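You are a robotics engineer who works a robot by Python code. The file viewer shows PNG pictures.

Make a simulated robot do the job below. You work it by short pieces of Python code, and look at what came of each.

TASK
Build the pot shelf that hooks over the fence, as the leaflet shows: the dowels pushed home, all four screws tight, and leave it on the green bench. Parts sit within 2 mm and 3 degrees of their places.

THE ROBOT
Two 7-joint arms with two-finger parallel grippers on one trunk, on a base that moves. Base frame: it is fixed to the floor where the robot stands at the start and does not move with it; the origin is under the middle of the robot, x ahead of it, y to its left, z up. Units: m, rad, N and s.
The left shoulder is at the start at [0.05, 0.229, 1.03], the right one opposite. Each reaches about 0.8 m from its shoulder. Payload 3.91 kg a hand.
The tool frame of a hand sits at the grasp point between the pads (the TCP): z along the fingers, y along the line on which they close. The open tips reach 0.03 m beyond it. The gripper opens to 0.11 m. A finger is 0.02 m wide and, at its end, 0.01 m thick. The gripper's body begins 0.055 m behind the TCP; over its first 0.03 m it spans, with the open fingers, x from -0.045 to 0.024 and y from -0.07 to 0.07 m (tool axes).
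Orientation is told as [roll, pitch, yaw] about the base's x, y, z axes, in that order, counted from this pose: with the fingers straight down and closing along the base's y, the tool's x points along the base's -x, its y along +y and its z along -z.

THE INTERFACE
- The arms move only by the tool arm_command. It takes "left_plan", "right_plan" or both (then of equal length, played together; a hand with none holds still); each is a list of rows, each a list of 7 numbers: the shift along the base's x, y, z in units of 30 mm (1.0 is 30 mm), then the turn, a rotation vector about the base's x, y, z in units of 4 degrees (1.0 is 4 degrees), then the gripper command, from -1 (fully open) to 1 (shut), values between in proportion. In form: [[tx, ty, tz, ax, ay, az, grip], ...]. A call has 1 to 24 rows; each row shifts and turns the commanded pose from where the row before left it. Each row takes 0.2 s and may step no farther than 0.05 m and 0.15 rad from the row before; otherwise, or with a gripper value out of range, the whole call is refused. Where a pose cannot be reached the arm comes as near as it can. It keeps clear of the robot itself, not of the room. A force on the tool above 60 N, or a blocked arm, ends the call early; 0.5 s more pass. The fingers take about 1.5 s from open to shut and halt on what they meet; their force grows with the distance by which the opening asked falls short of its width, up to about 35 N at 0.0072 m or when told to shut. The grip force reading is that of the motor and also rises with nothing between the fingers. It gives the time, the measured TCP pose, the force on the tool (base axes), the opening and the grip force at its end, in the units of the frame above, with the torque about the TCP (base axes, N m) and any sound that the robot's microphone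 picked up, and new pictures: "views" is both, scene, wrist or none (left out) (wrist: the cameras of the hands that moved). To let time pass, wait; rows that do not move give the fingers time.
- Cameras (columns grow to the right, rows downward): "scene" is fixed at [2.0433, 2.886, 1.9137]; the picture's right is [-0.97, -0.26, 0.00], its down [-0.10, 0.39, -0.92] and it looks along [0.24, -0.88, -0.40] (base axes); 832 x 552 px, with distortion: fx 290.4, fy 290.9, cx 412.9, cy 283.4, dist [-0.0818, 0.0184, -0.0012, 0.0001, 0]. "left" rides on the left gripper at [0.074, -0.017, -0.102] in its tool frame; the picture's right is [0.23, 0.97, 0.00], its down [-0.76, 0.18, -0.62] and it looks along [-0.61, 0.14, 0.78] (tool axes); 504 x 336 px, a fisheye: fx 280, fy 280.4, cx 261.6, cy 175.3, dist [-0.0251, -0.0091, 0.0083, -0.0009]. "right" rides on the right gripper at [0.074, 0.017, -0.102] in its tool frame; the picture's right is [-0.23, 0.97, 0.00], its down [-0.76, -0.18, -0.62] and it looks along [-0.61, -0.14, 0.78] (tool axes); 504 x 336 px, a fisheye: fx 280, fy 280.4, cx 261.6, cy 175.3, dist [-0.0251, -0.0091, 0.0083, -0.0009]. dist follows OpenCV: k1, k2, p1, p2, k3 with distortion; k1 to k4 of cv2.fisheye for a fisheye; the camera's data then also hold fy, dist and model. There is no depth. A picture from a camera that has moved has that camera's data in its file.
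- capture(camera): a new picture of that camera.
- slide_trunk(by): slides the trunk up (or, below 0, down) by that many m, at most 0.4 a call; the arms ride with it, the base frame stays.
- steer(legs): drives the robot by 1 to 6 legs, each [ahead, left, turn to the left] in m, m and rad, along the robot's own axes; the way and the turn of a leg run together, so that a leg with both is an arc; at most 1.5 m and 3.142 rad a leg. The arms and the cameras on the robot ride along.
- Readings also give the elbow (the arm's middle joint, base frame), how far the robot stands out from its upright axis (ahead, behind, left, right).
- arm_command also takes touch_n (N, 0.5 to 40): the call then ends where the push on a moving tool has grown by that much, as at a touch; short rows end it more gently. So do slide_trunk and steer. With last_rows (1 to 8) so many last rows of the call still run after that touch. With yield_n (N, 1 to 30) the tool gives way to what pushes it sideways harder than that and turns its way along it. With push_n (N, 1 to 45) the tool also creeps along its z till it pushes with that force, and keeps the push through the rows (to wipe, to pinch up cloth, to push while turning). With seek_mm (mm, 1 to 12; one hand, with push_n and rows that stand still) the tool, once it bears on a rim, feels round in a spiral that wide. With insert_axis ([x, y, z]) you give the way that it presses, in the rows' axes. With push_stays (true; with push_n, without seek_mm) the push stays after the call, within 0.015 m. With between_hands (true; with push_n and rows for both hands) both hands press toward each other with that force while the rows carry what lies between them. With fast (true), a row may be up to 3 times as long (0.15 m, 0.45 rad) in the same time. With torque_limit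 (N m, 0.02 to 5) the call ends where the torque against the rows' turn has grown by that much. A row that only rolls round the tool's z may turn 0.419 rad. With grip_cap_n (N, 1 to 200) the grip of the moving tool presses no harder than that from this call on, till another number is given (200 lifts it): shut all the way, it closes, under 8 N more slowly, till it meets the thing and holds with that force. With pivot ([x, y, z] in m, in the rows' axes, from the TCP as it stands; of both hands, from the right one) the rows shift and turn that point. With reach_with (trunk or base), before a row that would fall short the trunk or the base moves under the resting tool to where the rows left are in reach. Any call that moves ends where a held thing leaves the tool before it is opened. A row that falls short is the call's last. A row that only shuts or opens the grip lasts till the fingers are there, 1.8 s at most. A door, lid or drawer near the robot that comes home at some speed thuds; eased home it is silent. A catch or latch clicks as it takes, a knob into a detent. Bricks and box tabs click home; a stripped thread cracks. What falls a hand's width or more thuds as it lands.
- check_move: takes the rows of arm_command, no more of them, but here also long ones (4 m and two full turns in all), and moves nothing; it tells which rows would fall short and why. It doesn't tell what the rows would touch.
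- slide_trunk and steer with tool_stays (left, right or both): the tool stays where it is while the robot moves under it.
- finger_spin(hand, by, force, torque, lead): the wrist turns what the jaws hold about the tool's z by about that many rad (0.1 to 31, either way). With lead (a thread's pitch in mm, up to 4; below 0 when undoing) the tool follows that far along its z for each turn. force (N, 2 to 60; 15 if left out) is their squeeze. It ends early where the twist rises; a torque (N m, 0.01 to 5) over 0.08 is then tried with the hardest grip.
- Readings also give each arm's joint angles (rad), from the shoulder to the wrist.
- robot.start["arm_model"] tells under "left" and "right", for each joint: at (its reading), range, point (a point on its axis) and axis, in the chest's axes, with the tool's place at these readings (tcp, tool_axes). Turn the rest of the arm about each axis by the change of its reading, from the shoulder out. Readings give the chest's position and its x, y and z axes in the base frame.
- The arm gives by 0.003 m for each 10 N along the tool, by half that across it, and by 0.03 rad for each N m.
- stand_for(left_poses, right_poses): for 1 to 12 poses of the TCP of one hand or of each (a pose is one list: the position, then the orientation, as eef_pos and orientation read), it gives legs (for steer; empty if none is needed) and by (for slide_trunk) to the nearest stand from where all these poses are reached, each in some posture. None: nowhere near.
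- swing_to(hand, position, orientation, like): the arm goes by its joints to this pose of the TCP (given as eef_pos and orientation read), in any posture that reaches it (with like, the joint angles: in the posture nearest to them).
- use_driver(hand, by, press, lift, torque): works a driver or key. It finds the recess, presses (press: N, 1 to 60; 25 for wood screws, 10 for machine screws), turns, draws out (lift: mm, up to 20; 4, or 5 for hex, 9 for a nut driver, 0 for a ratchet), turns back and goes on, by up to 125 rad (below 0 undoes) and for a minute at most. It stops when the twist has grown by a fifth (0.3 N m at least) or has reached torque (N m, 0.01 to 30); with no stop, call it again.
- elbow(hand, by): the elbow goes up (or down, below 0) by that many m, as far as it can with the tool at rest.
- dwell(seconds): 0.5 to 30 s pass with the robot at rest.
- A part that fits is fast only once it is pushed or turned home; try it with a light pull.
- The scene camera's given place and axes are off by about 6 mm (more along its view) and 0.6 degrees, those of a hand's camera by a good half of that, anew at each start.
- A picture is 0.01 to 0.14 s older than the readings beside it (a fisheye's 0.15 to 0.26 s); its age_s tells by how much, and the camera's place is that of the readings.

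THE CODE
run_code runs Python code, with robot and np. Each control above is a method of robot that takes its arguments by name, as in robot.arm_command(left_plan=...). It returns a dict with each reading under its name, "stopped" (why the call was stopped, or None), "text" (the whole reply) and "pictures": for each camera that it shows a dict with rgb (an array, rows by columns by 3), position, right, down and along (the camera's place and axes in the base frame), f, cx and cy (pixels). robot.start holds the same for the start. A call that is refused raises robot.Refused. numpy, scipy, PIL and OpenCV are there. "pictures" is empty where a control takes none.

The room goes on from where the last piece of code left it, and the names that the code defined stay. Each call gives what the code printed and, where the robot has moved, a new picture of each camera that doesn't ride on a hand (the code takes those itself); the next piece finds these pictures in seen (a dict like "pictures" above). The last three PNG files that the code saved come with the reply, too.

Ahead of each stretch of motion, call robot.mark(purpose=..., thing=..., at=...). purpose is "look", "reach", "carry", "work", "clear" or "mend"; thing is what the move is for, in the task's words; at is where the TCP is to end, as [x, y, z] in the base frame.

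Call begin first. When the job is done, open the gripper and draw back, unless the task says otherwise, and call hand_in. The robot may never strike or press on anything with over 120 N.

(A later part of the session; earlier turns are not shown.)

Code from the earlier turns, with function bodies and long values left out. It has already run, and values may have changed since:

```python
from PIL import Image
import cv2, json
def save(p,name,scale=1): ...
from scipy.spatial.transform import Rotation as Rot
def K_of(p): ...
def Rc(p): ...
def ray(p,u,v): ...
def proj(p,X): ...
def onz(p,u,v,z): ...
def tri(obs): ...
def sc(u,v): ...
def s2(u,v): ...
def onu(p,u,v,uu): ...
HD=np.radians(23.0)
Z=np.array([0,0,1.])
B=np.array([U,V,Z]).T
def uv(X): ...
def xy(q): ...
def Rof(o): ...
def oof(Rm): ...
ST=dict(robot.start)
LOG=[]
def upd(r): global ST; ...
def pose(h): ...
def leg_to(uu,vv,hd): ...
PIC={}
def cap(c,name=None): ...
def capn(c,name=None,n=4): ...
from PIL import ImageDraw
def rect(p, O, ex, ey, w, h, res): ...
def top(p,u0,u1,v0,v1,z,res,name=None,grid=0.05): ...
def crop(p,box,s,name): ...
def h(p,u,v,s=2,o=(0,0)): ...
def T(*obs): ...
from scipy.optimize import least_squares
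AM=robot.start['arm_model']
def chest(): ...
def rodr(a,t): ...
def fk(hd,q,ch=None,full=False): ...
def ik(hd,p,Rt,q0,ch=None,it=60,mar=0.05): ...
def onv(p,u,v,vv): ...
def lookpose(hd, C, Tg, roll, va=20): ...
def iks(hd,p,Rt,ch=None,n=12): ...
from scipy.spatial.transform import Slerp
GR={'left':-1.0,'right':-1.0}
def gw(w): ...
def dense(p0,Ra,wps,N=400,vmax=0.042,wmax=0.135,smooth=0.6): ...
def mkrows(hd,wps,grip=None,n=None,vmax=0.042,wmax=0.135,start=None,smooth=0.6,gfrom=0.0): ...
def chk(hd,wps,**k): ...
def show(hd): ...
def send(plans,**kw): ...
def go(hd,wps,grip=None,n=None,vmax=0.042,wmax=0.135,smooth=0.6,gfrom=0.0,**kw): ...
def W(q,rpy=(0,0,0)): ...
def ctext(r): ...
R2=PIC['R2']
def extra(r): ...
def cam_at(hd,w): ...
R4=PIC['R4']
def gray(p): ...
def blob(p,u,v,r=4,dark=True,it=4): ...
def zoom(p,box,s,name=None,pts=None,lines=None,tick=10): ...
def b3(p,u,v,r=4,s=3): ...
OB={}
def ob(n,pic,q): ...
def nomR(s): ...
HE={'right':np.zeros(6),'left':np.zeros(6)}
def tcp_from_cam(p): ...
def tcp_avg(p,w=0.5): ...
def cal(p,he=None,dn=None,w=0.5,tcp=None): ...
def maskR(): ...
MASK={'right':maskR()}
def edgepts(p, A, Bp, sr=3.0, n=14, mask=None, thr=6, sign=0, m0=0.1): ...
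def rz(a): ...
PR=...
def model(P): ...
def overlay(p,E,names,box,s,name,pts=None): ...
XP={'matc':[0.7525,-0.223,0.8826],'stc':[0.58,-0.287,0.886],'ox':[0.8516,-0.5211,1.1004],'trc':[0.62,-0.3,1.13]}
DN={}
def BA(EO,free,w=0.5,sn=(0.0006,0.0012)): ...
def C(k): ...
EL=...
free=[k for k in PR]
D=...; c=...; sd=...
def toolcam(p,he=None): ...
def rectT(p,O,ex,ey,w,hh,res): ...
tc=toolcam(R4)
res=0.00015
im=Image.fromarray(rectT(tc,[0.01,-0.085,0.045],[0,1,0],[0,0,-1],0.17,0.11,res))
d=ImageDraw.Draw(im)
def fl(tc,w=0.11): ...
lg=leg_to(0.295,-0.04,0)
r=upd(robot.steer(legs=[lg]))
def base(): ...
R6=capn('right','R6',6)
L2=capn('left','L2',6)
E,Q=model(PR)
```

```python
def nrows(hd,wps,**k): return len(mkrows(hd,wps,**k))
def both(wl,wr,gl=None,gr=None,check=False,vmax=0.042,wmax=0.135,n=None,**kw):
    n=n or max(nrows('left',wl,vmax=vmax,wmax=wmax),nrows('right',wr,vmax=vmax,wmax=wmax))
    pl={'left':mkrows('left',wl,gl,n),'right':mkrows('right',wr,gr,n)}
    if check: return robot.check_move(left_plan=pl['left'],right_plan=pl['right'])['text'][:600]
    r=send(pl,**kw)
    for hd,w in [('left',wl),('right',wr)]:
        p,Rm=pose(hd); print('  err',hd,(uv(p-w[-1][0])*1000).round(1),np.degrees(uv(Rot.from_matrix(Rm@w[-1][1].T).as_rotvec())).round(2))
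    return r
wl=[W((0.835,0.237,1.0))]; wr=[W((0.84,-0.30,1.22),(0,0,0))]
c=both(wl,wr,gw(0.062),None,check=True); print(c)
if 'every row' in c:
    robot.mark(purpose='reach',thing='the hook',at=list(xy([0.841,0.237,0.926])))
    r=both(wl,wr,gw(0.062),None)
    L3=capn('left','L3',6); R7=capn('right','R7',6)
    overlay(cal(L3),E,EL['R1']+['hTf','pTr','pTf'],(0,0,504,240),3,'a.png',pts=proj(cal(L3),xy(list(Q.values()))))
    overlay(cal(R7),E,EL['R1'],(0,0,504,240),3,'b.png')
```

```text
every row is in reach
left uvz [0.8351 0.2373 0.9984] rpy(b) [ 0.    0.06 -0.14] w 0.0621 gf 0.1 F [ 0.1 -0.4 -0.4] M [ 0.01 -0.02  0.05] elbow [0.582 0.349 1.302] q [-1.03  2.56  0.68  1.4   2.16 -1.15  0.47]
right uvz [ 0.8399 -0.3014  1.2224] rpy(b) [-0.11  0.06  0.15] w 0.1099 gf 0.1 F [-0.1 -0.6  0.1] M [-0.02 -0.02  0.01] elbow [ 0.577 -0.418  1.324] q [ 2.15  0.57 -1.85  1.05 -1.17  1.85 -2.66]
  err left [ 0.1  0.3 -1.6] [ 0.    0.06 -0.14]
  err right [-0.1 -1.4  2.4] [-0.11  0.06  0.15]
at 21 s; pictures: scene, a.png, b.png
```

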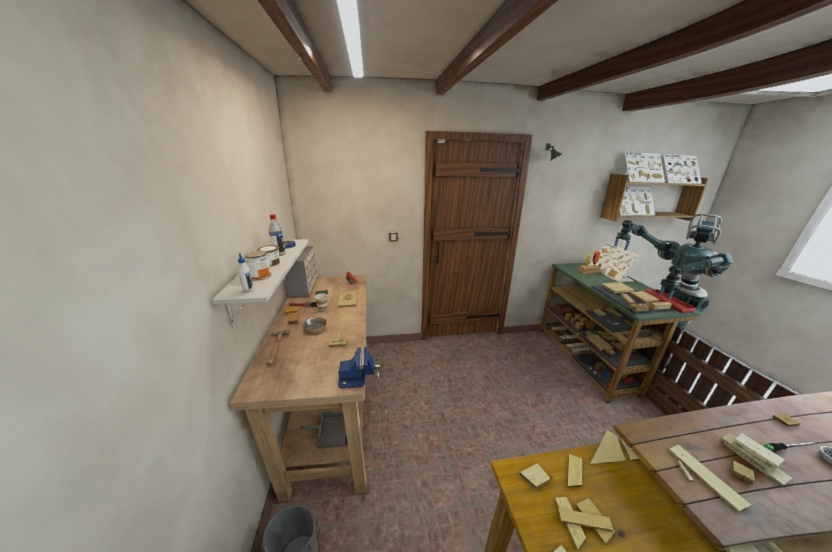

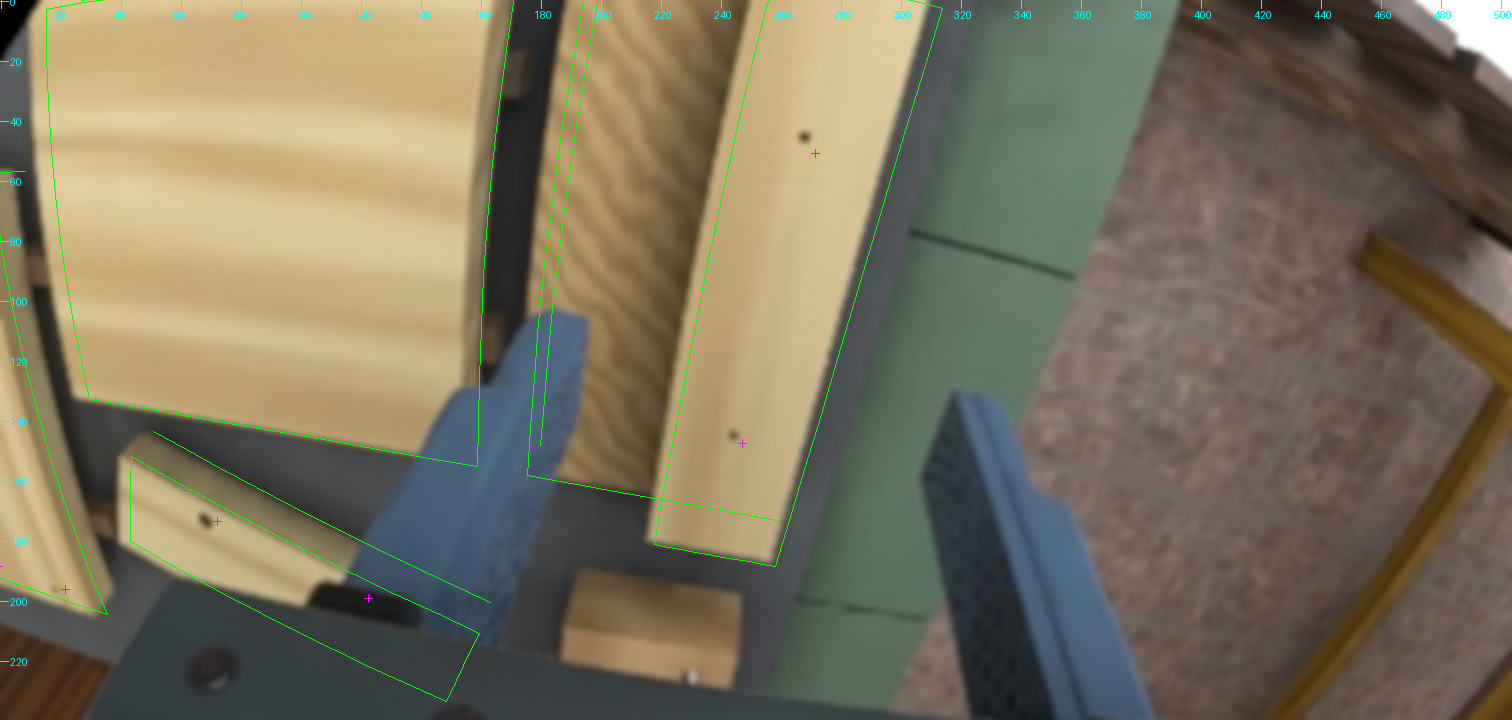

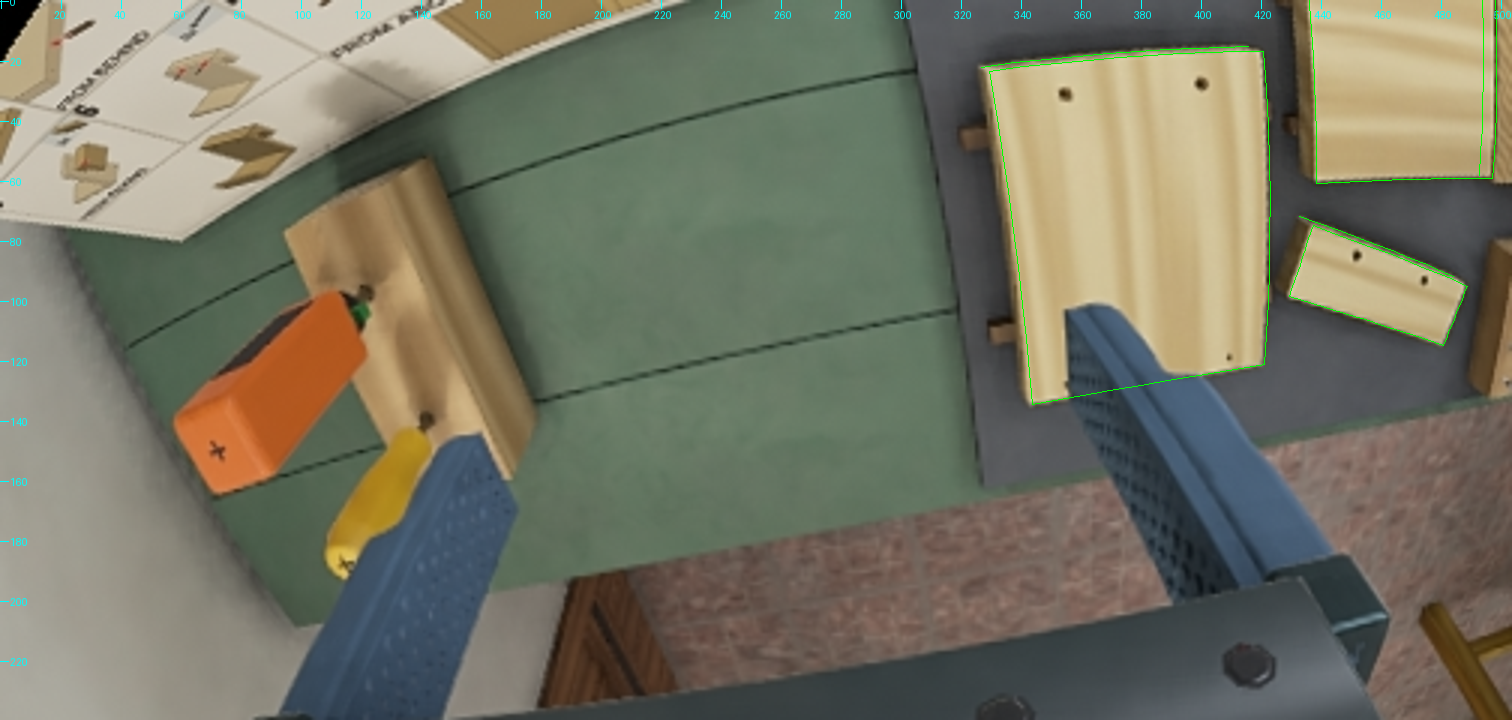

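```python
def gmask(p,w,mar=3):
    tc=toolcam(p); m=np.full((336,504),255,np.uint8)
    for s in (-1,1):
        for (z0,z1,th) in [(0,0.03,0.010),(-0.055,0,0.015)]:
            pts=np.array([[x,s*(w/2+y),z] for x in(-.0105,.0105) for y in(0,th) for z in np.linspace(z0,z1,4)])
            cv2.fillConvexPoly(m,cv2.convexHull(proj(tc,pts).round().astype(np.int32)),0)
        pts=np.array([[x,s*(w/2+y),z] for x in(-.013,.013) for y in(-0.004,.018) for z in (-0.044,-0.058)])
        cv2.fillConvexPoly(m,cv2.convexHull(proj(tc,pts).round().astype(np.int32)),0)
    q=proj(tc,np.array([[0.01,y,-0.0445] for y in np.linspace(-0.075,0.075,20)])); q=q[np.argsort(q[:,0])]
    cv2.fillPoly(m,[np.r_[q,[[504,336],[0,336]]].round().astype(np.int32)],0)
    m[:26,:22]=0
    return cv2.erode(m,np.ones((2*mar+1,2*mar+1),np.uint8))>0
WID={k:0.11 for k in PIC}; WID['L3']=0.0621
def c2(k,n,q): ob(n,k,q)
R6=PIC['R6']
def auto(k,names,rr,off=(0,0)):
    for n,r_ in zip(names,rr):
        q=proj(cal(PIC[k]),xy(Q[n]))[0]+off; ob(n,k,blob(PIC[k],*q,r_)); print(k,n,np.array(OB[n][k])-q)
auto('R6',['bk_d','bk_s1','bk_s2','lip1','lip2','hk2'],[3.8,2.6,2.6,4.5,4.2,2.4],(1,0))
auto('R7',['bk_t1','bk_t2','bk_s1','lip1','lip2'],[3.4,3.4,2,2.8,2.6])
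ob('ox','R7',b3(R7,218,451,4))
ob('hk1','L3',b3(L3,804,137,4));ob('hk2','L3',b3(L3,734,435,3));ob('lip1','L3',b3(L3,206,520,4))
ob('bk_t2','L2',b3(L2,98,393,3));ob('bk_t1','L2',b3(L2,165,404,3));ob('lip2','L2',b3(L2,383,575,3))
PR.update(bH=0.2,Wd=0.16,t=0.018,sD=0.14,lW=0.05,hS=0.036,hP=0.08,ht=0.018,th=0.04,ty=0.018,sh=0.055,sy0=0.009,lh=0.035,lo=0.016,kW=0.06,kL=0.12,ku=1.0305,tip=0.029,fx=0.01)
EL.update({'R6':['bTf','bTr','bTl','sTf','lTn','lTf','lTr','lTl','lBn','hTl','hTr','hTf','pTr','pTf','kBn','kTn','kBr','kTr','kTf','kTl'],
 'R7':['bTn','bTf','bTr','sTf','lTf','lTl','lTr'],'L2':['bTr','bTn','hTl','hTr','pBn','lTf','lTl'],'L3':['sTf','sTr','sTl','sBl','hTl','hTr','hTf','pTr','pTf','kBn','kTn','kTr','kTl','lTr','lBn']})
def fedges(P,w):
    F={}
    for s in (-1,1):
        F['in%d'%s]=((P['fx'],s*w/2,P['tip']),(P['fx'],s*w/2,-.04)); F['bk%d'%s]=((-P['fx'],s*w/2,P['tip']),(-P['fx'],s*w/2,-.01)); F['tp%d'%s]=((P['fx'],s*w/2,P['tip']),(-P['fx'],s*w/2,P['tip']))
        F['te%d'%s]=((P['fx'],s*w/2,P['tip']),(P['fx'],s*(w/2+.005),P['tip']))
    return {k:(uv(v[0]),uv(v[1])) for k,v in F.items()}
def BA2(EO,FO,free,w=0.5,sn=(0.0006,0.0015)):
    pics=sorted({k for o in OB.values() for k in o}|{e[0] for e in EO}); xp=list(XP)
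    def unpack(x):
        P=dict(PR); P.update(zip(free,x[:len(free)])); i=len(free)
        he={'right':x[i:i+6],'left':x[i+6:i+12]}; i+=12; dn={k:x[i+6*j:i+6*j+6] for j,k in enumerate(pics)}; i+=6*len(pics)
        return P,he,dn,{k:x[i+3*j:i+3*j+3] for j,k in enumerate(xp)}
    TA={k:tcp_avg(PIC[k],w) for k in pics}
    def eres(c,e,pts):
        ts=np.array([a[0] for a in pts]); Xs=e[0][None]*(1-ts[:,None])+e[1][None]*ts[:,None]
        return ((proj(c,xy(Xs))-np.array([a[1] for a in pts]))*np.array([a[2] for a in pts])).sum(1)
    def res(x,det=False):
        P,he,dn,X=unpack(x); E,Q=model(P); Q.update(X); Cc={k:cal(PIC[k],he[PIC[k]['cam']],dn[k],tcp=TA[k]) for k in pics}; r=[];D={}
        for n,o in OB.items():
            for k,q in o.items():
                e=(proj(Cc[k],xy(Q[n]))[0]-q); D[n+k]=e.round(1); r+=list(e/(0.8 if n in XP else 0.25 if k[0]=='R' else 0.4))
        for k,n,pts in EO:
            e=eres(Cc[k],E[n],pts); D[n+k]=(round(e.mean(),2),round(e.std(),2),len(e)); r+=list(e/(0.7 if k[0]=='R' else 1.2))
        for k,n,pts in FO:
            e=eres(toolcam(PIC[k],he[PIC[k]['cam']]),fedges(P,WID[k])[n],pts); D[n+k]=(round(e.mean(),2),round(e.std(),2),len(e)); r+=list(e/0.8)
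        for hd in he: r+=list(he[hd][:3]/0.003)+list(he[hd][3:]/0.006)
        for k in pics: r+=list(dn[k][:3]/sn[0])+list(dn[k][3:]/sn[1])
        r+=[(P[k]-PR[k])/0.05 for k in free]+[(P['lz']-P['zm']-0.018)/2e-4,(P['bz']-P['sz'])/2e-4]
        return D if det else np.array(r)
    x0=np.r_[[PR[k] for k in free],HE['right'],HE['left'],np.concatenate([DN.get(k,np.zeros(6)) for k in pics]),np.concatenate([XP[k] for k in xp])]
    s=least_squares(res,x0,loss='soft_l1',f_scale=2,x_scale=0.001,max_nfev=25)
    P,he,dn,X=unpack(s.x); PR.update(P); HE.update(he); DN.update(dn); XP.update(X)
    sd=np.sqrt(np.diag(np.linalg.pinv(s.jac.T@s.jac)))
    return s.cost,res(s.x,True),dict(zip(free,sd)),sd[len(free):len(free)+12]
free=['zm','bu','bv','bz','by','su','sv','sz','sy','lu','lv','lz','ly','hu','hv','hz','hy','ku','kv','kz','ky','tip']
c,D,sd,sh=BA2([],[],['bu','bv','bz','sz','zm','by','lu','lv','lz','ly','hu','hv','hz','hy'])
for it,sr in enumerate([2.5,1.5]):
    E,Q=model(PR); EO=[];FO=[]
    for k,ns in EL.items():
        mk=gmask(PIC[k],WID[k])
        for n in ns:
            pts=edgepts(C(k),*E[n],sr=sr,n=7,mask=mk,thr=3)
            if len(pts)>=2: EO.append((k,n,pts))
    for k in ['R4','R5','L3','L2']:
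        for n,e in fedges(PR,WID[k]).items():
            pts=edgepts(toolcam(PIC[k]),*e,sr=sr+0.5,n=3 if n[:2]=='te' else 6,thr=2.5,m0=0.2)
            if len(pts)>=2: FO.append((k,n,pts))
    c,D,sd,sh=BA2(EO,FO,free)
print(c,HE,sh,{k:v for k,v in D.items() if np.abs(v[:2]).max()>0.5}); print({k:(round(float(PR[k]),4),round(float(sd[k]),4)) for k in free}); print(XP); print({k:(v*1000).round(1) for k,v in DN.items()})
E,Q=model(PR)
overlay(C('L3'),E,EL['L3'],(0,0,400,240),3,'a.png',pts=proj(C('L3'),xy(list(Q.values()))))
zoom(L3,(140,80,400,240),5,'b.png',lines=fl(toolcam(L3),0.0621))
```

```text
R6 bk_d [ 0.488  -0.0418]
R6 bk_s1 [0.3047 0.1222]
R6 bk_s2 [ 0.4167 -0.1844]
R6 lip1 [0.4388 0.1231]
R6 lip2 [-0.0169  0.0015]
R6 hk2 [-1.0156  0.1789]
R7 bk_t1 [-1.0146 -0.1992]
R7 bk_t2 [-1.2532 -0.3362]
R7 bk_s1 [-0.7953 -0.1297]
R7 lip1 [-0.6084 -0.2632]
R7 lip2 [-0.342  -0.4162]
99.43447506400963 {'right': array([ 0.0003,  0.0025, -0.005 , -0.005 ,  0.0046, -0.0005]), 'left': array([-0.0027,  0.0043,  0.0002, -0.0014,  0.0007,  0.0036])} [0.0002 0.0002 0.0016 0.0011 0.0014 0.0013 0.0003 0.0002 0.0016 0.0017
 0.0023 0.0017] {'bk_t1L2': array([-0.6,  0.1]), 'hk2R1': array([ 0.7, -0.2]), 'matcR2': array([-1. , -0.1]), 'matcR4': array([ 0.6, -0.1]), 'oxR1': array([-1.,  1.]), 'oxR7': array([-0.6, -0.2]), 'kTlR5': (np.float64(-0.37), np.float64(0.56), 3), 'bTlR6': (np.float64(1.32), np.float64(0.14), 4), 'pTfR6': (np.float64(-0.28), np.float64(0.56), 5), 'bTnR7': (np.float64(0.86), np.float64(0.43), 7), 'bk-1R4': (np.float64(-0.57), np.float64(0.11), 6), 'te-1R4': (np.float64(0.6), np.float64(0.55), 3), 'tp1R4': (np.float64(-0.51), np.float64(0.43), 4), 'bk-1R5': (np.float64(-0.55), np.float64(0.11), 6), 'in-1L3': (np.float64(-0.05), np.float64(1.26), 3), 'te-1L3': (np.float64(0.06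), np.float64(0.82), 3), 'bk1L3': (np.float64(0.85), np.float64(0.06), 6), 'te1L3': (np.float64(-0.53), np.float64(0.43), 3), 'bk-1L2': (np.float64(-0.07), np.float64(1.23), 4), 'in1L2': (np.float64(-0.76), np.float64(0.07), 6), 'tp1L2': (np.float64(-0.58), np.float64(0.09), 6)}
{'zm': (0.8752, 0.0016), 'bu': (0.9329, 0.0005), 'bv': (-0.113, 0.0004), 'bz': (0.9047, 0.0016), 'by': (0.0063, 0.0019), 'su': (0.8424, 0.0005), 'sv': (0.0812, 0.0004), 'sz': (0.9047, 0.0016), 'sy': (0.0044, 0.0037), 'lu': (0.9954, 0.0005), 'lv': (0.0744, 0.0005), 'lz': (0.8931, 0.0016), 'ly': (-0.337, 0.003), 'hu': (0.8404, 0.0005), 'hv': (0.2381, 0.0004), 'hz': (0.9149, 0.0016), 'hy': (-0.0006, 0.0031), 'ku': (1.0315, 0.0006), 'kv': (0.2266, 0.0006), 'kz': (0.9052, 0.0017), 'ky': (0.0093, 0.0069), 'tip': (0.0244, 0.0016)}
{'matc': array([ 0.7544, -0.2234,  0.8727]), 'stc': array([ 0.5746, -0.2948,  0.8648]), 'ox': array([ 0.8565, -0.5324,  1.0954]), 'trc': array([ 0.6165, -0.2945,  1.1272])}
{'R1': array([-1. , -0.6,  0.4, -1.3,  1.2,  0.5]), 'R2': array([-0.2,  0.1, -0.1,  0.3,  0.4,  0. ]), 'R3': array([ 0.1,  0.4, -0.5,  0.1,  0. ,  0.3]), 'R4': array([ 0.5, -0.6,  0.1, -0.7, -0.8, -6.1]), 'R5': array([-0.1,  0.9, -0.1, -0.1, -0.1,  3.4]), 'L2': array([ 0.1, -0.2,  0.1, -0.4, -0.6, -0.4]), 'L3': array([ 0.2,  0. , -0.6,  0.6,  0.6, -0. ]), 'R6': array([ 0.1, -1.1,  0.9,  0.5,  0.4, -0.3]), 'R7': array([-0. ,  1.1, -0.2,  0.2, -0.1, -0.3])}
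at 21 s; pictures: a.png, b.png
```

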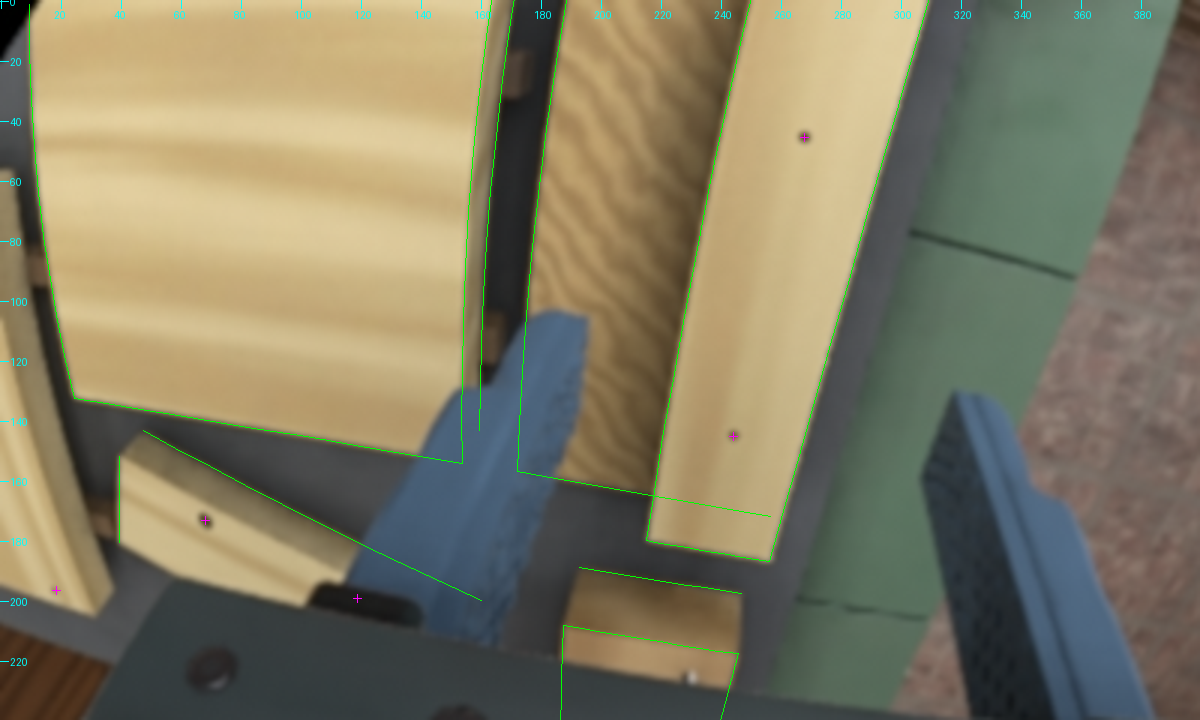

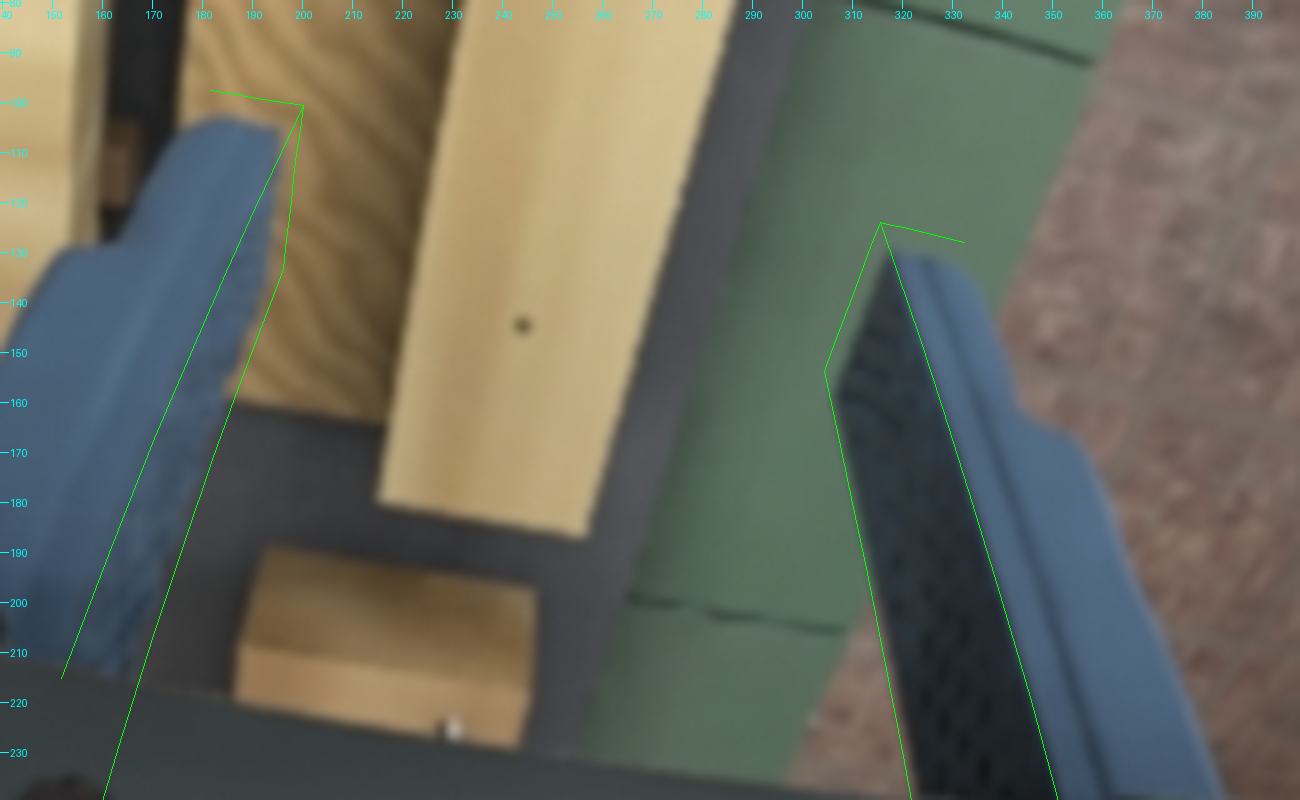

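```python
g=W((0.8404,0.238,0.925))
car=[W((0.82,0.225,0.985),(0,0,5)),W((0.66,-0.10,0.985),(0,0,85)),W((0.63,-0.145,0.94),(0,0,90))]
print(ctext(chk('left',[g]+car)))
r=go('left',[g],vmax=0.03,touch_n=None) if False else go('left',[g],vmax=0.03)
def grip(hd,g,**kw): return send({hd:[[0,0,0,0,0,0,float(g)]]},**kw)
r=grip('left',1)
L4=capn('left','L4',4); save(L4,'a.png',2)
```

```text
left hand would fall short: row 8, 9, 10, 11, 12, 13, 14, 15, 16, 17 (row 8: joint 1, 2 at its end (1 is at the shoulder); short by 0.023 m and 0.087 rad; another posture of the arm reaches the last pose; with reach_with the robot looks for a place from which the rows are in reach)
STOP: None ['left hand out of reach, approached as far as the arm can: row 3 (row 3: joint 1, 2 at its end (1 is at the shoulder); short by 0.01 m and 0.0 rad)']
left uvz [0.8394 0.2386 0.9484] rpy(b) [ 0.11  0.06 -0.14] w 0.0621 gf 0.1 F [-0.4  0.7  0.1] M [0.   0.03 0.02] elbow [0.594 0.346 1.272] q [-1.15  2.57  0.69  1.36  2.11 -1.08  0.48]
  err mm [-1.   0.6 23.4] deg [ 0.11  0.06 -0.14]
STOP: None ['left_mean force: [0.0, 0.21, 0.04]', 'right_mean force: [0.05, -0.04, 0.11]']
left uvz [0.8392 0.2389 0.9483] rpy(b) [ 0.11  0.06 -0.14] w 0.0 gf 27.1 F [-0.4 -0.1  0.4] M [-0.01 -0.03  0.01] elbow [0.592 0.348 1.274] q [-1.15  2.57  0.69  1.36  2.11 -1.07  0.48]
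at 23 s; pictures: scene, a.png
```

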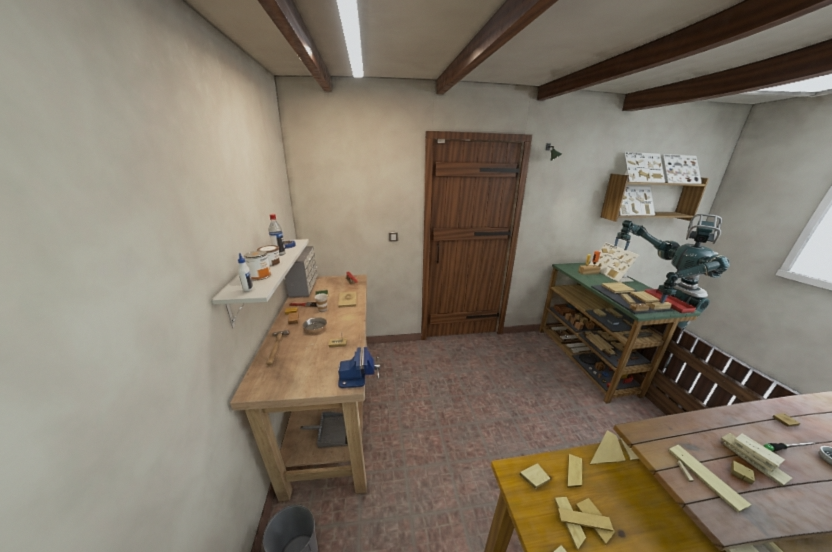

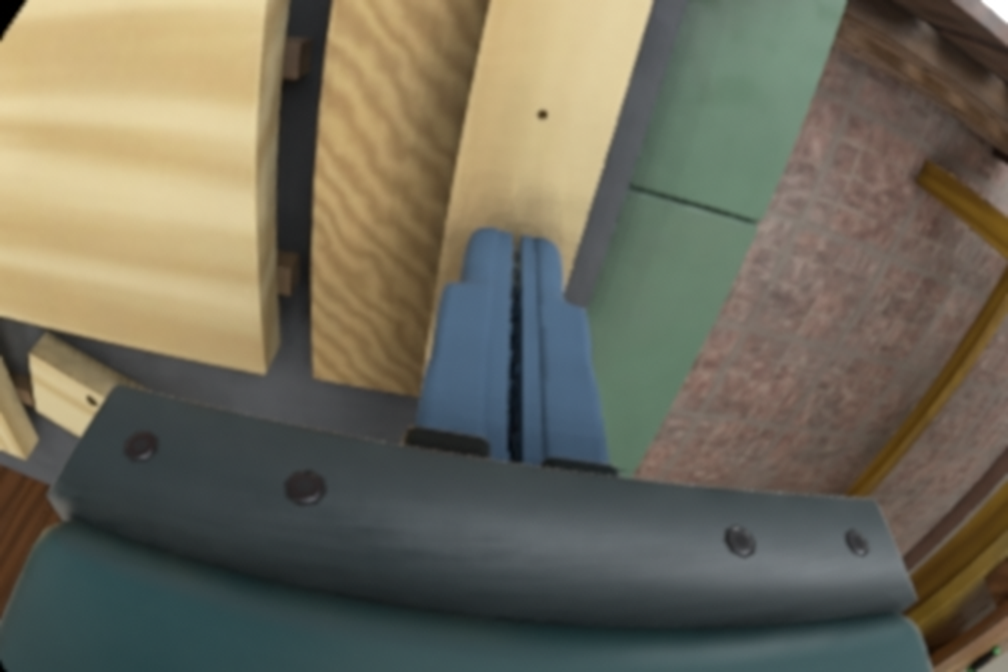

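```python
class Halt(Exception): pass
def extra(r):
    return [l for l in r['text'].split('\n') if not any(l.startswith(k+':') for k in robot.start) and 'joints allow' not in l and 'mean force' not in l]
def send(plans,may_stop=False,nocheck=False,quiet=False,**kw):
    n=len(next(iter(plans.values())))
    for i in range(0,n,24):
        a={hd+'_plan':rows[i:i+24] for hd,rows in plans.items()}
        if not nocheck:
            c=robot.check_move(**a)['text']
            if 'every row is in reach' not in c: raise Halt(c[:600])
        r=upd(robot.arm_command(**a,**kw))
        for hd,rows in plans.items(): GR[hd]=rows[min(i+23,n-1)][6]
        ex=extra(r)
        if r['stopped'] or ex: print('NOTE:',r['stopped'],ex)
        if r['stopped'] or any('out of reach' in e for e in ex):
            if may_stop: break
            for hd in plans: show(hd)
            raise Halt('stopped')
    if not quiet:
        for hd in plans: show(hd)
    return r
def TP(q,z,x):
    z=np.array(z,float); z/=np.linalg.norm(z); x=np.array(x,float); x-=z*(x@z); x/=np.linalg.norm(x)
    return xy(q),B@np.array([x,np.cross(z,x),z]).T
def simpath(hd,q0,wps,ch=None,step=0.02,verbose=True):
    q=np.array(q0,float); p,Rt=fk(hd,q,ch); rg=np.array(AM[hd]['range']); out=[]
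    for w in wps:
        n=int(max(np.linalg.norm(w[0]-p)/step,np.linalg.norm(Rot.from_matrix(w[1]@Rt.T).as_rotvec())/0.1))+1
        sl=Slerp([0,1],Rot.from_matrix([Rt,w[1]])); em=0
        for s in np.linspace(0,1,n+1)[1:]:
            q,e=ik(hd,p+(w[0]-p)*s,sl(s).as_matrix(),q,ch,mar=0.02); em=max(em,e)
        p,Rt=w; el=uv(fk(hd,q,ch,True)[2][3]); out.append((q.copy(),em,el))
        if verbose: print('  q',q.round(2),'err',round(em,4),'elbow',el.round(2))
    return out
th=np.radians(8.5)
SEQ=[W((0.8404,0.238,0.925)),W((0.66,-0.10,0.985),(0,0,85)),W((0.63,-0.145,0.92),(0,0,90)),W((0.7,0.0,1.0),(0,0,45)),W((0.99,0.2266,0.905),(0,-35,0)),W((0.66,0.08,0.92),(0,-35,-80)),
     TP((0.843,0.2,0.95),(0,-np.cos(th),-np.sin(th)),(-1,0,0)),TP((0.80,-0.09,0.945),(0,-1,0),(0,0,1)),TP((0.80,-0.09,1.02),(0,-1,0),(-1,0,0)),TP((0.80,-0.09,1.0),(0,-1,0),(0,0,-1))]
for q0 in [(1.7,0.6,-1.9,1.36,2.3,-1.3,0.5),(1.7,0.6,-1.9,1.36,-0.9,1.3,-2.6)]:
    q,e=ik('left',*W((0.84,0.238,1.02)),q0); print(q.round(2),e)
    simpath('left',q,SEQ)
```

```text
[ 1.96  0.7  -2.09  1.37  1.92 -1.38  0.55] 6.93608948578419e-06
  q [ 1.79  0.68 -2.14  1.35  1.85 -1.2   0.57] err 0.0 elbow [0.59 0.37 1.22]
  q [ 2.06 -0.03 -2.05  1.72  2.04 -1.07  2.98] err 0.0001 elbow [0.62 0.17 1.31]
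  q [ 2.17 -0.38 -2.31  1.64  2.37 -0.73  2.98] err 0.0021 elbow [0.59 0.06 1.32]
  q [ 2.22  0.18 -2.26  1.83  2.16 -0.97  2.01] err 0.0 elbow [0.6  0.23 1.35]
  q [ 1.74  0.42 -2.42  1.04  1.71 -0.49  0.73] err 0.0001 elbow [0.63 0.31 1.21]
  q [ 2.01  0.82 -2.48  2.2   1.71 -0.34 -0.33] err 0.0001 elbow [0.55 0.41 1.26]
  q [ 1.1   0.76 -1.36  0.86  2.84 -1.45 -0.29] err 0.0001 elbow [0.56 0.39 1.07]
  q [ 0.97  0.42 -1.35  1.25  2.84 -0.78  1.28] err 0.0001 elbow [0.59 0.3  1.01]
  q [ 0.91  0.42 -1.05  1.42  2.43 -0.78  0.13] err 0.0001 elbow [0.58 0.3  1.01]
  q [ 0.73  0.3  -0.78  1.38  2.12 -0.93 -1.35] err 0.0002 elbow [0.56 0.27 0.96]
[ 1.94  0.7  -2.07  1.37 -1.24  1.39 -2.58] 3.107866117879756e-06
  q [ 1.77  0.68 -2.12  1.35 -1.31  1.21 -2.57] err 0.0 elbow [0.59 0.37 1.22]
  q [ 2.02 -0.01 -2.02  1.72 -1.14  1.1  -0.14] err 0.0 elbow [0.63 0.17 1.3 ]
  q [ 1.92 -0.21 -2.09  1.64 -1.2   0.98  0.07] err 0.0 elbow [0.63 0.11 1.27]
  q [ 2.01  0.31 -2.03  1.83 -1.22  1.19 -1.01] err 0.0 elbow [0.62 0.27 1.3 ]
  q [ 1.65  0.49 -2.19  1.04 -1.63  0.6  -2.41] err 0.0001 elbow [0.63 0.32 1.19]
  q [ 2.04  0.75 -2.55  2.25 -1.87  0.26 -2.98] err 0.021 elbow [0.56 0.39 1.27]
  q [ 1.54  0.64 -2.48  0.86 -2.58 -1.5  -0.66] err 0.0763 elbow [0.6  0.37 1.15]
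  q [ 1.57  0.22 -2.45  1.25 -2.07 -1.02  0.54] err 0.0 elbow [0.65 0.25 1.16]
  q [ 1.64  0.39 -2.2   1.42 -2.31 -0.82 -0.85] err 0.0001 elbow [0.64 0.29 1.18]
  q [ 1.41  0.46 -1.9   1.38 -2.69 -0.73 -2.23] err 0.0002 elbow [0.63 0.31 1.12]
at 23 s; pictures: none, as the robot has not moved
```

```python
def swivel(hd,w,q0,ch=None):
    # walk the self-motion both ways, list postures
    out=[]; q,e=ik(hd,*w,q0,ch,mar=0.0)
    if e>1e-3: print('no ik',e); return
    rg=np.array(AM[hd]['range'])
    for sg in (1,-1):
        qq=q.copy(); prev=None; Lst=[]
        for k in range(60):
            pp,RR,pts,axs=fk(hd,qq,ch,True); J=np.array([np.r_[np.cross(a,pp-o),a] for a,o in zip(axs,pts)]).T
            nv=np.linalg.svd(J)[2][-1]
            if prev is None: nv*=sg*np.sign(nv[2])
            elif nv@prev<0: nv=-nv
            prev=nv; q2=qq+0.1*nv
            if (q2<rg[:,0]).any() or (q2>rg[:,1]).any(): break
            qq,e=ik(hd,*w,q2,ch,mar=0.0); Lst.append(qq)
        out=(Lst[::-1]+[q]) if sg==1 else out+Lst
    for qq in out[::max(1,len(out)//6)]+[out[-1]]: print('   ',qq.round(2),'elbow',uv(fk(hd,qq,ch,True)[2][3]).round(2))
print('hook place'); swivel('left',SEQ[2],[2.17,-0.38,-2.31,1.64,2.37,-0.73,2.98])
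print('scoop'); swivel('left',SEQ[6],[1.1,0.76,-1.36,0.86,2.84,-1.45,-0.29])
print('pose1'); swivel('left',SEQ[7],[0.97,0.42,-1.35,1.25,2.84,-0.78,1.28])
print('pose1 fam3'); swivel('left',SEQ[7],[1.57,0.22,-2.45,1.25,-2.07,-1.02,0.54])
def jpath(hd,qa,qb,n=8):
    for s in np.linspace(0,1,n+1):
        p,Rt,pts,_=fk(hd,np.array(qa)*(1-s)+np.array(qb)*s,None,True); print('  ',uv(p).round(2),'z',uv(Rt[:,2]).round(2),'elbow',uv(pts[3]).round(2))
for q in [(0.75,0.33,1.08),(0.6,0.45,1.15)]:
    qa=simpath('left',ST['left_joint angles'],[W(q)])[-1][0]; qb,e=ik('left',*W((0.82,0.25,1.05)),(1.96,0.7,-2.09,1.37,1.92,-1.38,0.55)); print(qb.round(2)); jpath('left',qa,qb)
```

```text
hook place
    [ 2.18 -0.39 -2.31  1.64  2.37 -0.73  2.99] elbow [0.58 0.06 1.32]
    [ 2.18 -0.39 -2.31  1.64  2.37 -0.73  2.99] elbow [0.58 0.06 1.32]
scoop
    [ 0.77  0.22  0.36  0.86  1.35 -2.    0.02] elbow [0.57 0.27 0.97]
    [ 0.74  0.33  0.11  0.86  1.61 -1.88  0.03] elbow [0.56 0.3  0.97]
    [ 0.75  0.45 -0.15  0.86  1.86 -1.76  0.01] elbow [0.55 0.32 0.98]
    [ 0.78  0.56 -0.42  0.86  2.1  -1.65 -0.03] elbow [0.55 0.35 1.  ]
    [ 0.85  0.65 -0.7   0.86  2.34 -1.57 -0.1 ] elbow [0.55 0.37 1.02]
    [ 0.95  0.72 -0.99  0.86  2.57 -1.5  -0.18] elbow [0.55 0.38 1.04]
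    [ 1.07  0.76 -1.28  0.86  2.79 -1.46 -0.27] elbow [0.56 0.39 1.07]
    [ 1.1   0.76 -1.36  0.86  2.84 -1.45 -0.29] elbow [0.56 0.39 1.07]
pose1
    [ 0.5  -0.38  0.24  1.25  1.13 -1.67  1.68] elbow [0.5  0.08 0.93]
    [ 0.48 -0.22  0.    1.25  1.36 -1.51  1.73] elbow [0.5  0.12 0.92]
    [ 0.49 -0.06 -0.23  1.25  1.58 -1.34  1.75] elbow [0.51 0.17 0.91]
    [ 0.55  0.09 -0.46  1.25  1.82 -1.18  1.73] elbow [0.52 0.21 0.92]
    [ 0.63  0.22 -0.69  1.25  2.06 -1.03  1.66] elbow [0.54 0.25 0.94]
    [ 0.73  0.32 -0.91  1.25  2.31 -0.91  1.56] elbow [0.55 0.27 0.96]
    [ 0.85  0.38 -1.13  1.25  2.57 -0.83  1.43] elbow [0.57 0.29 0.99]
    [ 0.97  0.42 -1.35  1.25  2.84 -0.78  1.28] elbow [0.59 0.3  1.01]
    [ 0.97  0.42 -1.35  1.25  2.84 -0.78  1.28] elbow [0.59 0.3  1.01]
pose1 fam3
    [ 1.23  0.42 -1.79  1.25 -2.86 -0.78  0.93] elbow [0.62 0.3  1.07]
    [ 1.29  0.41 -1.9   1.25 -2.72 -0.8   0.85] elbow [0.62 0.3  1.09]
    [ 1.35  0.38 -2.    1.25 -2.59 -0.83  0.78] elbow [0.63 0.29 1.1 ]
    [ 1.41  0.35 -2.11  1.25 -2.45 -0.86  0.71] elbow [0.64 0.28 1.12]
    [ 1.46  0.32 -2.22  1.25 -2.32 -0.91  0.64] elbow [0.64 0.27 1.13]
    [ 1.52  0.27 -2.34  1.25 -2.2  -0.96  0.59] elbow [0.65 0.26 1.15]
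    [ 1.57  0.22 -2.45  1.25 -2.07 -1.02  0.54] elbow [0.65 0.25 1.16]
    [ 1.61  0.16 -2.56  1.25 -1.95 -1.09  0.51] elbow [0.65 0.23 1.17]
    [ 1.61  0.16 -2.56  1.25 -1.95 -1.09  0.51] elbow [0.65 0.23 1.17]
  q [-0.64  2.2   0.58  1.67  2.05 -1.37  0.42] err 0.0001 elbow [0.47 0.43 1.32]
[ 2.04  0.77 -2.09  1.45  1.92 -1.44  0.57]
   [0.75 0.33 1.08] z [ 0. -0. -1.] elbow [0.47 0.43 1.32]
   [0.71 0.42 1.09] z [ 0.06 -0.05 -1.  ] elbow [0.4  0.47 1.3 ]
   [0.68 0.47 1.06] z [ 0.11 -0.18 -0.98] elbow [0.36 0.49 1.26]
   [0.68 0.46 1.01] z [ 0.13 -0.33 -0.93] elbow [0.35 0.5  1.2 ]
   [0.7  0.42 0.97] z [ 0.09 -0.46 -0.88] elbow [0.38 0.5  1.15]
   [0.73 0.35 0.95] z [ 0.02 -0.52 -0.86] elbow [0.43 0.49 1.13]
   [0.77 0.29 0.97] z [-0.06 -0.46 -0.89] elbow [0.49 0.46 1.15]
   [0.8  0.25 1.  ] z [-0.07 -0.28 -0.96] elbow [0.54 0.43 1.2 ]
   [0.82 0.25 1.05] z [ 0. -0. -1.] elbow [0.56 0.39 1.27]
  q [ 0.67  1.78 -0.27  1.85  1.85 -1.91  0.23] err 0.0001 elbow [0.32 0.49 1.23]
[ 2.04  0.77 -2.09  1.45  1.92 -1.44  0.57]
   [0.6  0.45 1.15] z [ 0. -0. -1.] elbow [0.32 0.49 1.23]
   [0.63 0.44 1.11] z [ 0.01 -0.15 -0.99] elbow [0.34 0.5  1.2 ]
   [0.66 0.41 1.08] z [-0.   -0.27 -0.96] elbow [0.37 0.5  1.17]
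   [0.69 0.37 1.05] z [-0.03 -0.34 -0.94] elbow [0.41 0.49 1.16]
   [0.72 0.33 1.04] z [-0.06 -0.36 -0.93] elbow [0.45 0.48 1.16]
   [0.75 0.29 1.03] z [-0.08 -0.33 -0.94] elbow [0.49 0.47 1.17]
   [0.77 0.26 1.03] z [-0.09 -0.26 -0.96] elbow [0.52 0.45 1.2 ]
   [0.8  0.25 1.03] z [-0.06 -0.15 -0.99] elbow [0.55 0.42 1.23]
   [0.82 0.25 1.05] z [ 0. -0. -1.] elbow [0.56 0.39 1.27]
at 23 s; pictures: none, as the robot has not moved
```

```python
def swv(hd,q,ch=None):
    p,Rt,pts,axs=fk(hd,q,ch,True); s,e,w=pts[1],pts[3],pts[5]; a=(w-s)/np.linalg.norm(w-s); o=(e-s)-a*((e-s)@a)
    out=np.cross(Z,a)*(1 if hd=='left' else -1); out/=np.linalg.norm(out); up=Z-a*a[2]; up/=np.linalg.norm(up)
    return np.arctan2(o@up,o@out)
def ikp(hd,p,Rt,q,ch=None,tgt=0.35):
    rg=np.array(AM[hd]['range'])
    q,e=ik(hd,p,Rt,q,ch,mar=0.02)
    for k in range(2):
        pp,RR,pts,axs=fk(hd,q,ch,True); J=np.array([np.r_[np.cross(a,pp-o),a] for a,o in zip(axs,pts)]).T
        nv=np.linalg.svd(J)[2][-1]; s0=swv(hd,q,ch); ds=(swv(hd,q+1e-3*nv,ch)-s0)/1e-3
        q2=q+nv*np.clip((tgt-s0)/ds if abs(ds)>1e-2 else 0,-0.06,0.06)
        if (q2>rg[:,0]+.05).all() and (q2<rg[:,1]-.05).all(): q,e=ik(hd,p,Rt,q2,ch,mar=0.02)
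    return q,e
def simpath(hd,q0,wps,ch=None,step=0.02,verbose=True,tgt=0.35):
    q=np.array(q0,float); p,Rt=fk(hd,q,ch); out=[]
    for w in wps:
        n=int(max(np.linalg.norm(w[0]-p)/step,np.linalg.norm(Rot.from_matrix(w[1]@Rt.T).as_rotvec())/0.1))+1
        sl=Slerp([0,1],Rot.from_matrix([Rt,w[1]])); em=0
        for s in np.linspace(0,1,n+1)[1:]:
            q,e=ikp(hd,p+(w[0]-p)*s,sl(s).as_matrix(),q,ch,tgt); em=max(em,e)
        p,Rt=w; el=uv(fk(hd,q,ch,True)[2][3]); out.append((q.copy(),em,el))
        if verbose: print('  ',uv(p).round(2),'q',q.round(2),'err',round(em,4),'elbow',el.round(2))
    return out
for l in LOG:
    if 'right_joint angles' in l: print(round(np.degrees(swv('right',l['right_joint angles'],(np.array(l['chest position']),np.array(l['chest axes']).T))),0),end=' ')
print()
t35=np.radians(35); 
def blk(q,a): 
    d=np.array([np.cos(np.radians(a)),np.sin(np.radians(a)),0]); return TP(q,d*np.sin(t35)-Z*np.cos(t35),d+Z)
zs=(0,-np.cos(th),-np.sin(th))
SEQ=[W((0.8404,0.238,0.925)),W((0.66,-0.10,0.985),(0,0,85)),W((0.63,-0.145,0.92),(0,0,90)),W((0.75,0.0,1.0),(0,0,130)),blk((0.99,0.2266,0.905),0),blk((0.66,0.10,0.91),-80),
     TP((0.76,0.2,1.03),(0.1,-.6,-.8),(1,0,0)),TP((0.8,0.2,1.03),(0,-1,-.3),(0,0,-1)),TP((0.843,0.2,0.95),zs,(-1,0,0)),TP((0.82,0.05,1.03),(0,-1,0),(0,0,-1)),TP((0.80,-0.09,1.02),(0,-1,0),(1,0,0)),TP((0.80,-0.09,0.945),(0,-1,0),(0,0,1)),TP((0.80,-0.09,1.11),(0,-1,0),(1,0,0)),TP((0.80,-0.09,1.0),(0,-1,0),(0,0,-1))]
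qb,e=ik('left',*W((0.83,0.245,1.04)),(1.94,0.7,-2.07,1.37,-1.24,1.39,-2.58)); print(qb)
o=simpath('left',qb,SEQ)
qa=simpath('left',ST['left_joint angles'],[W((0.76,0.30,1.10))],tgt=0.8)[-1][0]; jpath('left',qa,qb)
```

```text
14.0 14.0 29.0 33.0 26.0 18.0 18.0 12.0 12.0 12.0 
[ 1.9911  0.7405 -2.0655  1.4076 -1.233   1.4304 -2.5802]
   [0.84 0.24 0.92] q [ 1.72  0.71 -2.02  1.35 -1.37  1.26 -2.56] err 0.0001 elbow [0.59 0.38 1.2 ]
   [ 0.66 -0.1   0.98] q [ 1.83  0.06 -1.83  1.72 -1.34  1.3  -0.07] err 0.0 elbow [0.65 0.19 1.25]
   [ 0.63 -0.15  0.92] q [ 1.71 -0.12 -1.91  1.64 -1.45  1.21  0.14] err 0.0 elbow [0.65 0.14 1.21]
   [0.75 0.   1.  ] q [ 1.86  0.32 -1.89  1.63 -1.31  1.34  0.36] err 0.0 elbow [0.63 0.27 1.25]
   [0.99 0.23 0.9 ] q [ 1.55  0.54 -1.97  1.04 -1.78  0.7   0.71] err 0.0 elbow [0.62 0.34 1.16]
   [0.66 0.1  0.91] q [ 1.79  1.02 -2.24  2.19 -1.51  0.53 -0.41] err 0.0 elbow [0.52 0.45 1.2 ]
   [0.76 0.2  1.03] q [ 2.16  1.06 -2.32  1.78 -0.75  0.92  0.34] err 0.0001 elbow [0.49 0.46 1.26]
   [0.8  0.2  1.03] q [ 1.69  1.01 -2.06  1.35 -0.03  1.2   1.29] err 0.0001 elbow [0.52 0.44 1.19]
   [0.84 0.2  0.95] q [ 1.32  0.76 -1.85  0.86  0.07  1.43  2.69] err 0.0002 elbow [0.57 0.39 1.11]
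   [0.82 0.05 1.03] q [ 1.54  0.72 -2.    1.36  0.38  1.02  1.03] err 0.0002 elbow [0.59 0.38 1.16]
   [ 0.8  -0.09  1.02] q [ 1.53  0.44 -2.02  1.42  0.62  0.75 -0.73] err 0.0 elbow [0.63 0.31 1.16]
   [ 0.8  -0.09  0.94] q [ 1.37  0.38 -2.04  1.25  0.6   0.84 -2.39] err 0.0 elbow [0.63 0.29 1.11]
   [ 0.8  -0.09  1.11] q [ 1.72  0.49 -2.    1.53  0.61  0.68 -0.57] err 0.0002 elbow [0.62 0.32 1.21]
   [ 0.8  -0.09  1.  ] q [ 1.49  0.43 -2.03  1.38  0.62  0.77  0.81] err 0.0001 elbow [0.63 0.3  1.14]
   [0.76 0.3  1.1 ] q [-0.52  2.47  0.34  1.65  2.34 -1.22  0.33] err 0.0001 elbow [0.48 0.38 1.38]
   [0.76 0.3  1.1 ] z [ 0.  0. -1.] elbow [0.48 0.38 1.38]
   [0.79 0.48 1.15] z [ 0.48  0.24 -0.84] elbow [0.4  0.43 1.36]
   [0.78 0.59 1.18] z [ 0.74  0.38 -0.55] elbow [0.35 0.47 1.31]
   [0.8  0.62 1.16] z [ 0.91  0.3  -0.28] elbow [0.33 0.49 1.24]
   [0.84 0.54 1.13] z [ 1.   -0.02 -0.08] elbow [0.36 0.5  1.18]
   [0.88 0.39 1.1 ] z [ 0.87 -0.49 -0.02] elbow [0.41 0.49 1.15]
   [0.86 0.24 1.07] z [ 0.48 -0.84 -0.25] elbow [0.48 0.47 1.15]
   [0.83 0.19 1.03] z [ 0.08 -0.69 -0.72] elbow [0.54 0.43 1.19]
   [0.83 0.24 1.04] z [ 0. -0. -1.] elbow [0.57 0.39 1.27]
at 23 s; pictures: none, as the robot has not moved
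```

```python
tgt=W((0.835,0.24,1.05))
robot.mark(purpose='mend',thing='the hook',at=list(tgt[0]))
r=go('left',[W((0.78,0.28,1.08))],grip=gw(0.062))
try:
    r=upd(robot.swing_to(hand='left',position=[float(a) for a in tgt[0]],orientation=[float(a) for a in oof(tgt[1])],like=[float(a) for a in qb])); print(r['stopped'],extra(r)); show('left')
except robot.Refused as e: print('refused',e)
```

```text
left uvz [0.7807 0.2797 1.08  ] rpy(b) [ 0.06 -0.4   0.26] w 0.062 gf 0.1 F [-0.6 -0.1  0. ] M [-0.03  0.06 -0.01] elbow [0.511 0.405 1.332] q [-0.75  2.36  0.66  1.61  2.12 -1.32  0.49]
  err mm [ 0.7 -0.3  0. ] deg [ 0.06 -0.4   0.26]
None []
left uvz [0.8363 0.2398 1.0504] rpy(b) [-0.23  0.06  0.09] w 0.062 gf 0.0 F [0.1 0.2 0.7] M [0.   0.01 0.02] elbow [0.571 0.383 1.261] q [ 1.94  0.73 -1.97  1.37 -1.27  1.49 -2.58]
at 30 s; pictures: scene
```

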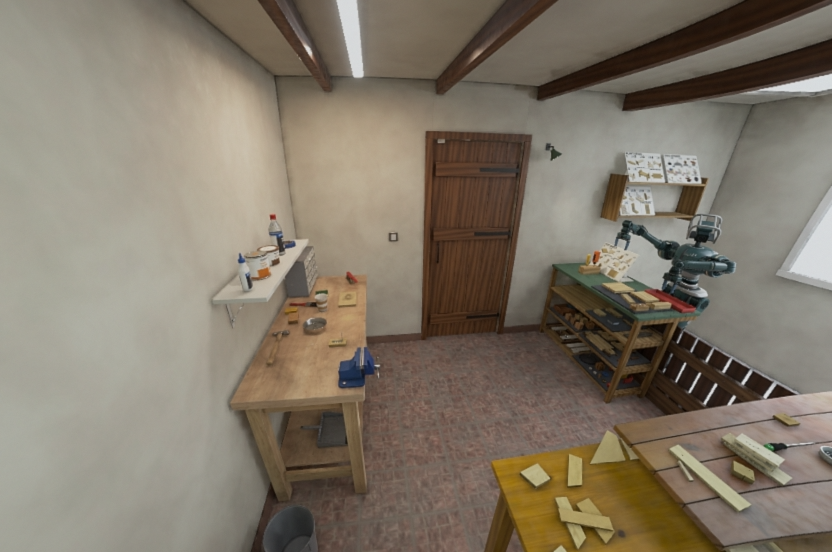

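```python
L5=capn('left','L5',4); WID['L5']=0.062
for n in ['hk1','hk2']:
    q=proj(cal(L5),xy(Q[n]))[0]; b=blob(L5,*q,3); print(n,uv(onz(cal(L5),*b,PR['hz']))-Q[n])
robot.mark(purpose='reach',thing='the hook',at=list(g[0]))
r=go('left',[g],vmax=0.035)
r=grip('left',1)
```

```text
hk1 [ 0.0001 -0.      0.    ]
hk2 [ 0.0001 -0.      0.    ]
left uvz [0.8395 0.2382 0.9242] rpy(b) [ 0.34 -0.06  0.03] w 0.062 gf 0.1 F [ 0.1 -0.1  0.1] M [ 0.    0.   -0.02] elbow [0.589 0.379 1.206] q [ 1.73  0.7  -2.05  1.35 -1.36  1.24 -2.56]
  err mm [-0.9  0.2 -0.8] deg [ 0.34 -0.06  0.03]
left uvz [0.8398 0.238  0.9257] rpy(b) [ 0.34 -0.06  0.03] w 0.0357 gf 35.2 F [-0.2  0.2 -0.1] M [-0.01  0.04  0.01] elbow [0.589 0.379 1.206] q [ 1.73  0.7  -2.04  1.35 -1.36  1.25 -2.56]
at 33 s; pictures: scene
```

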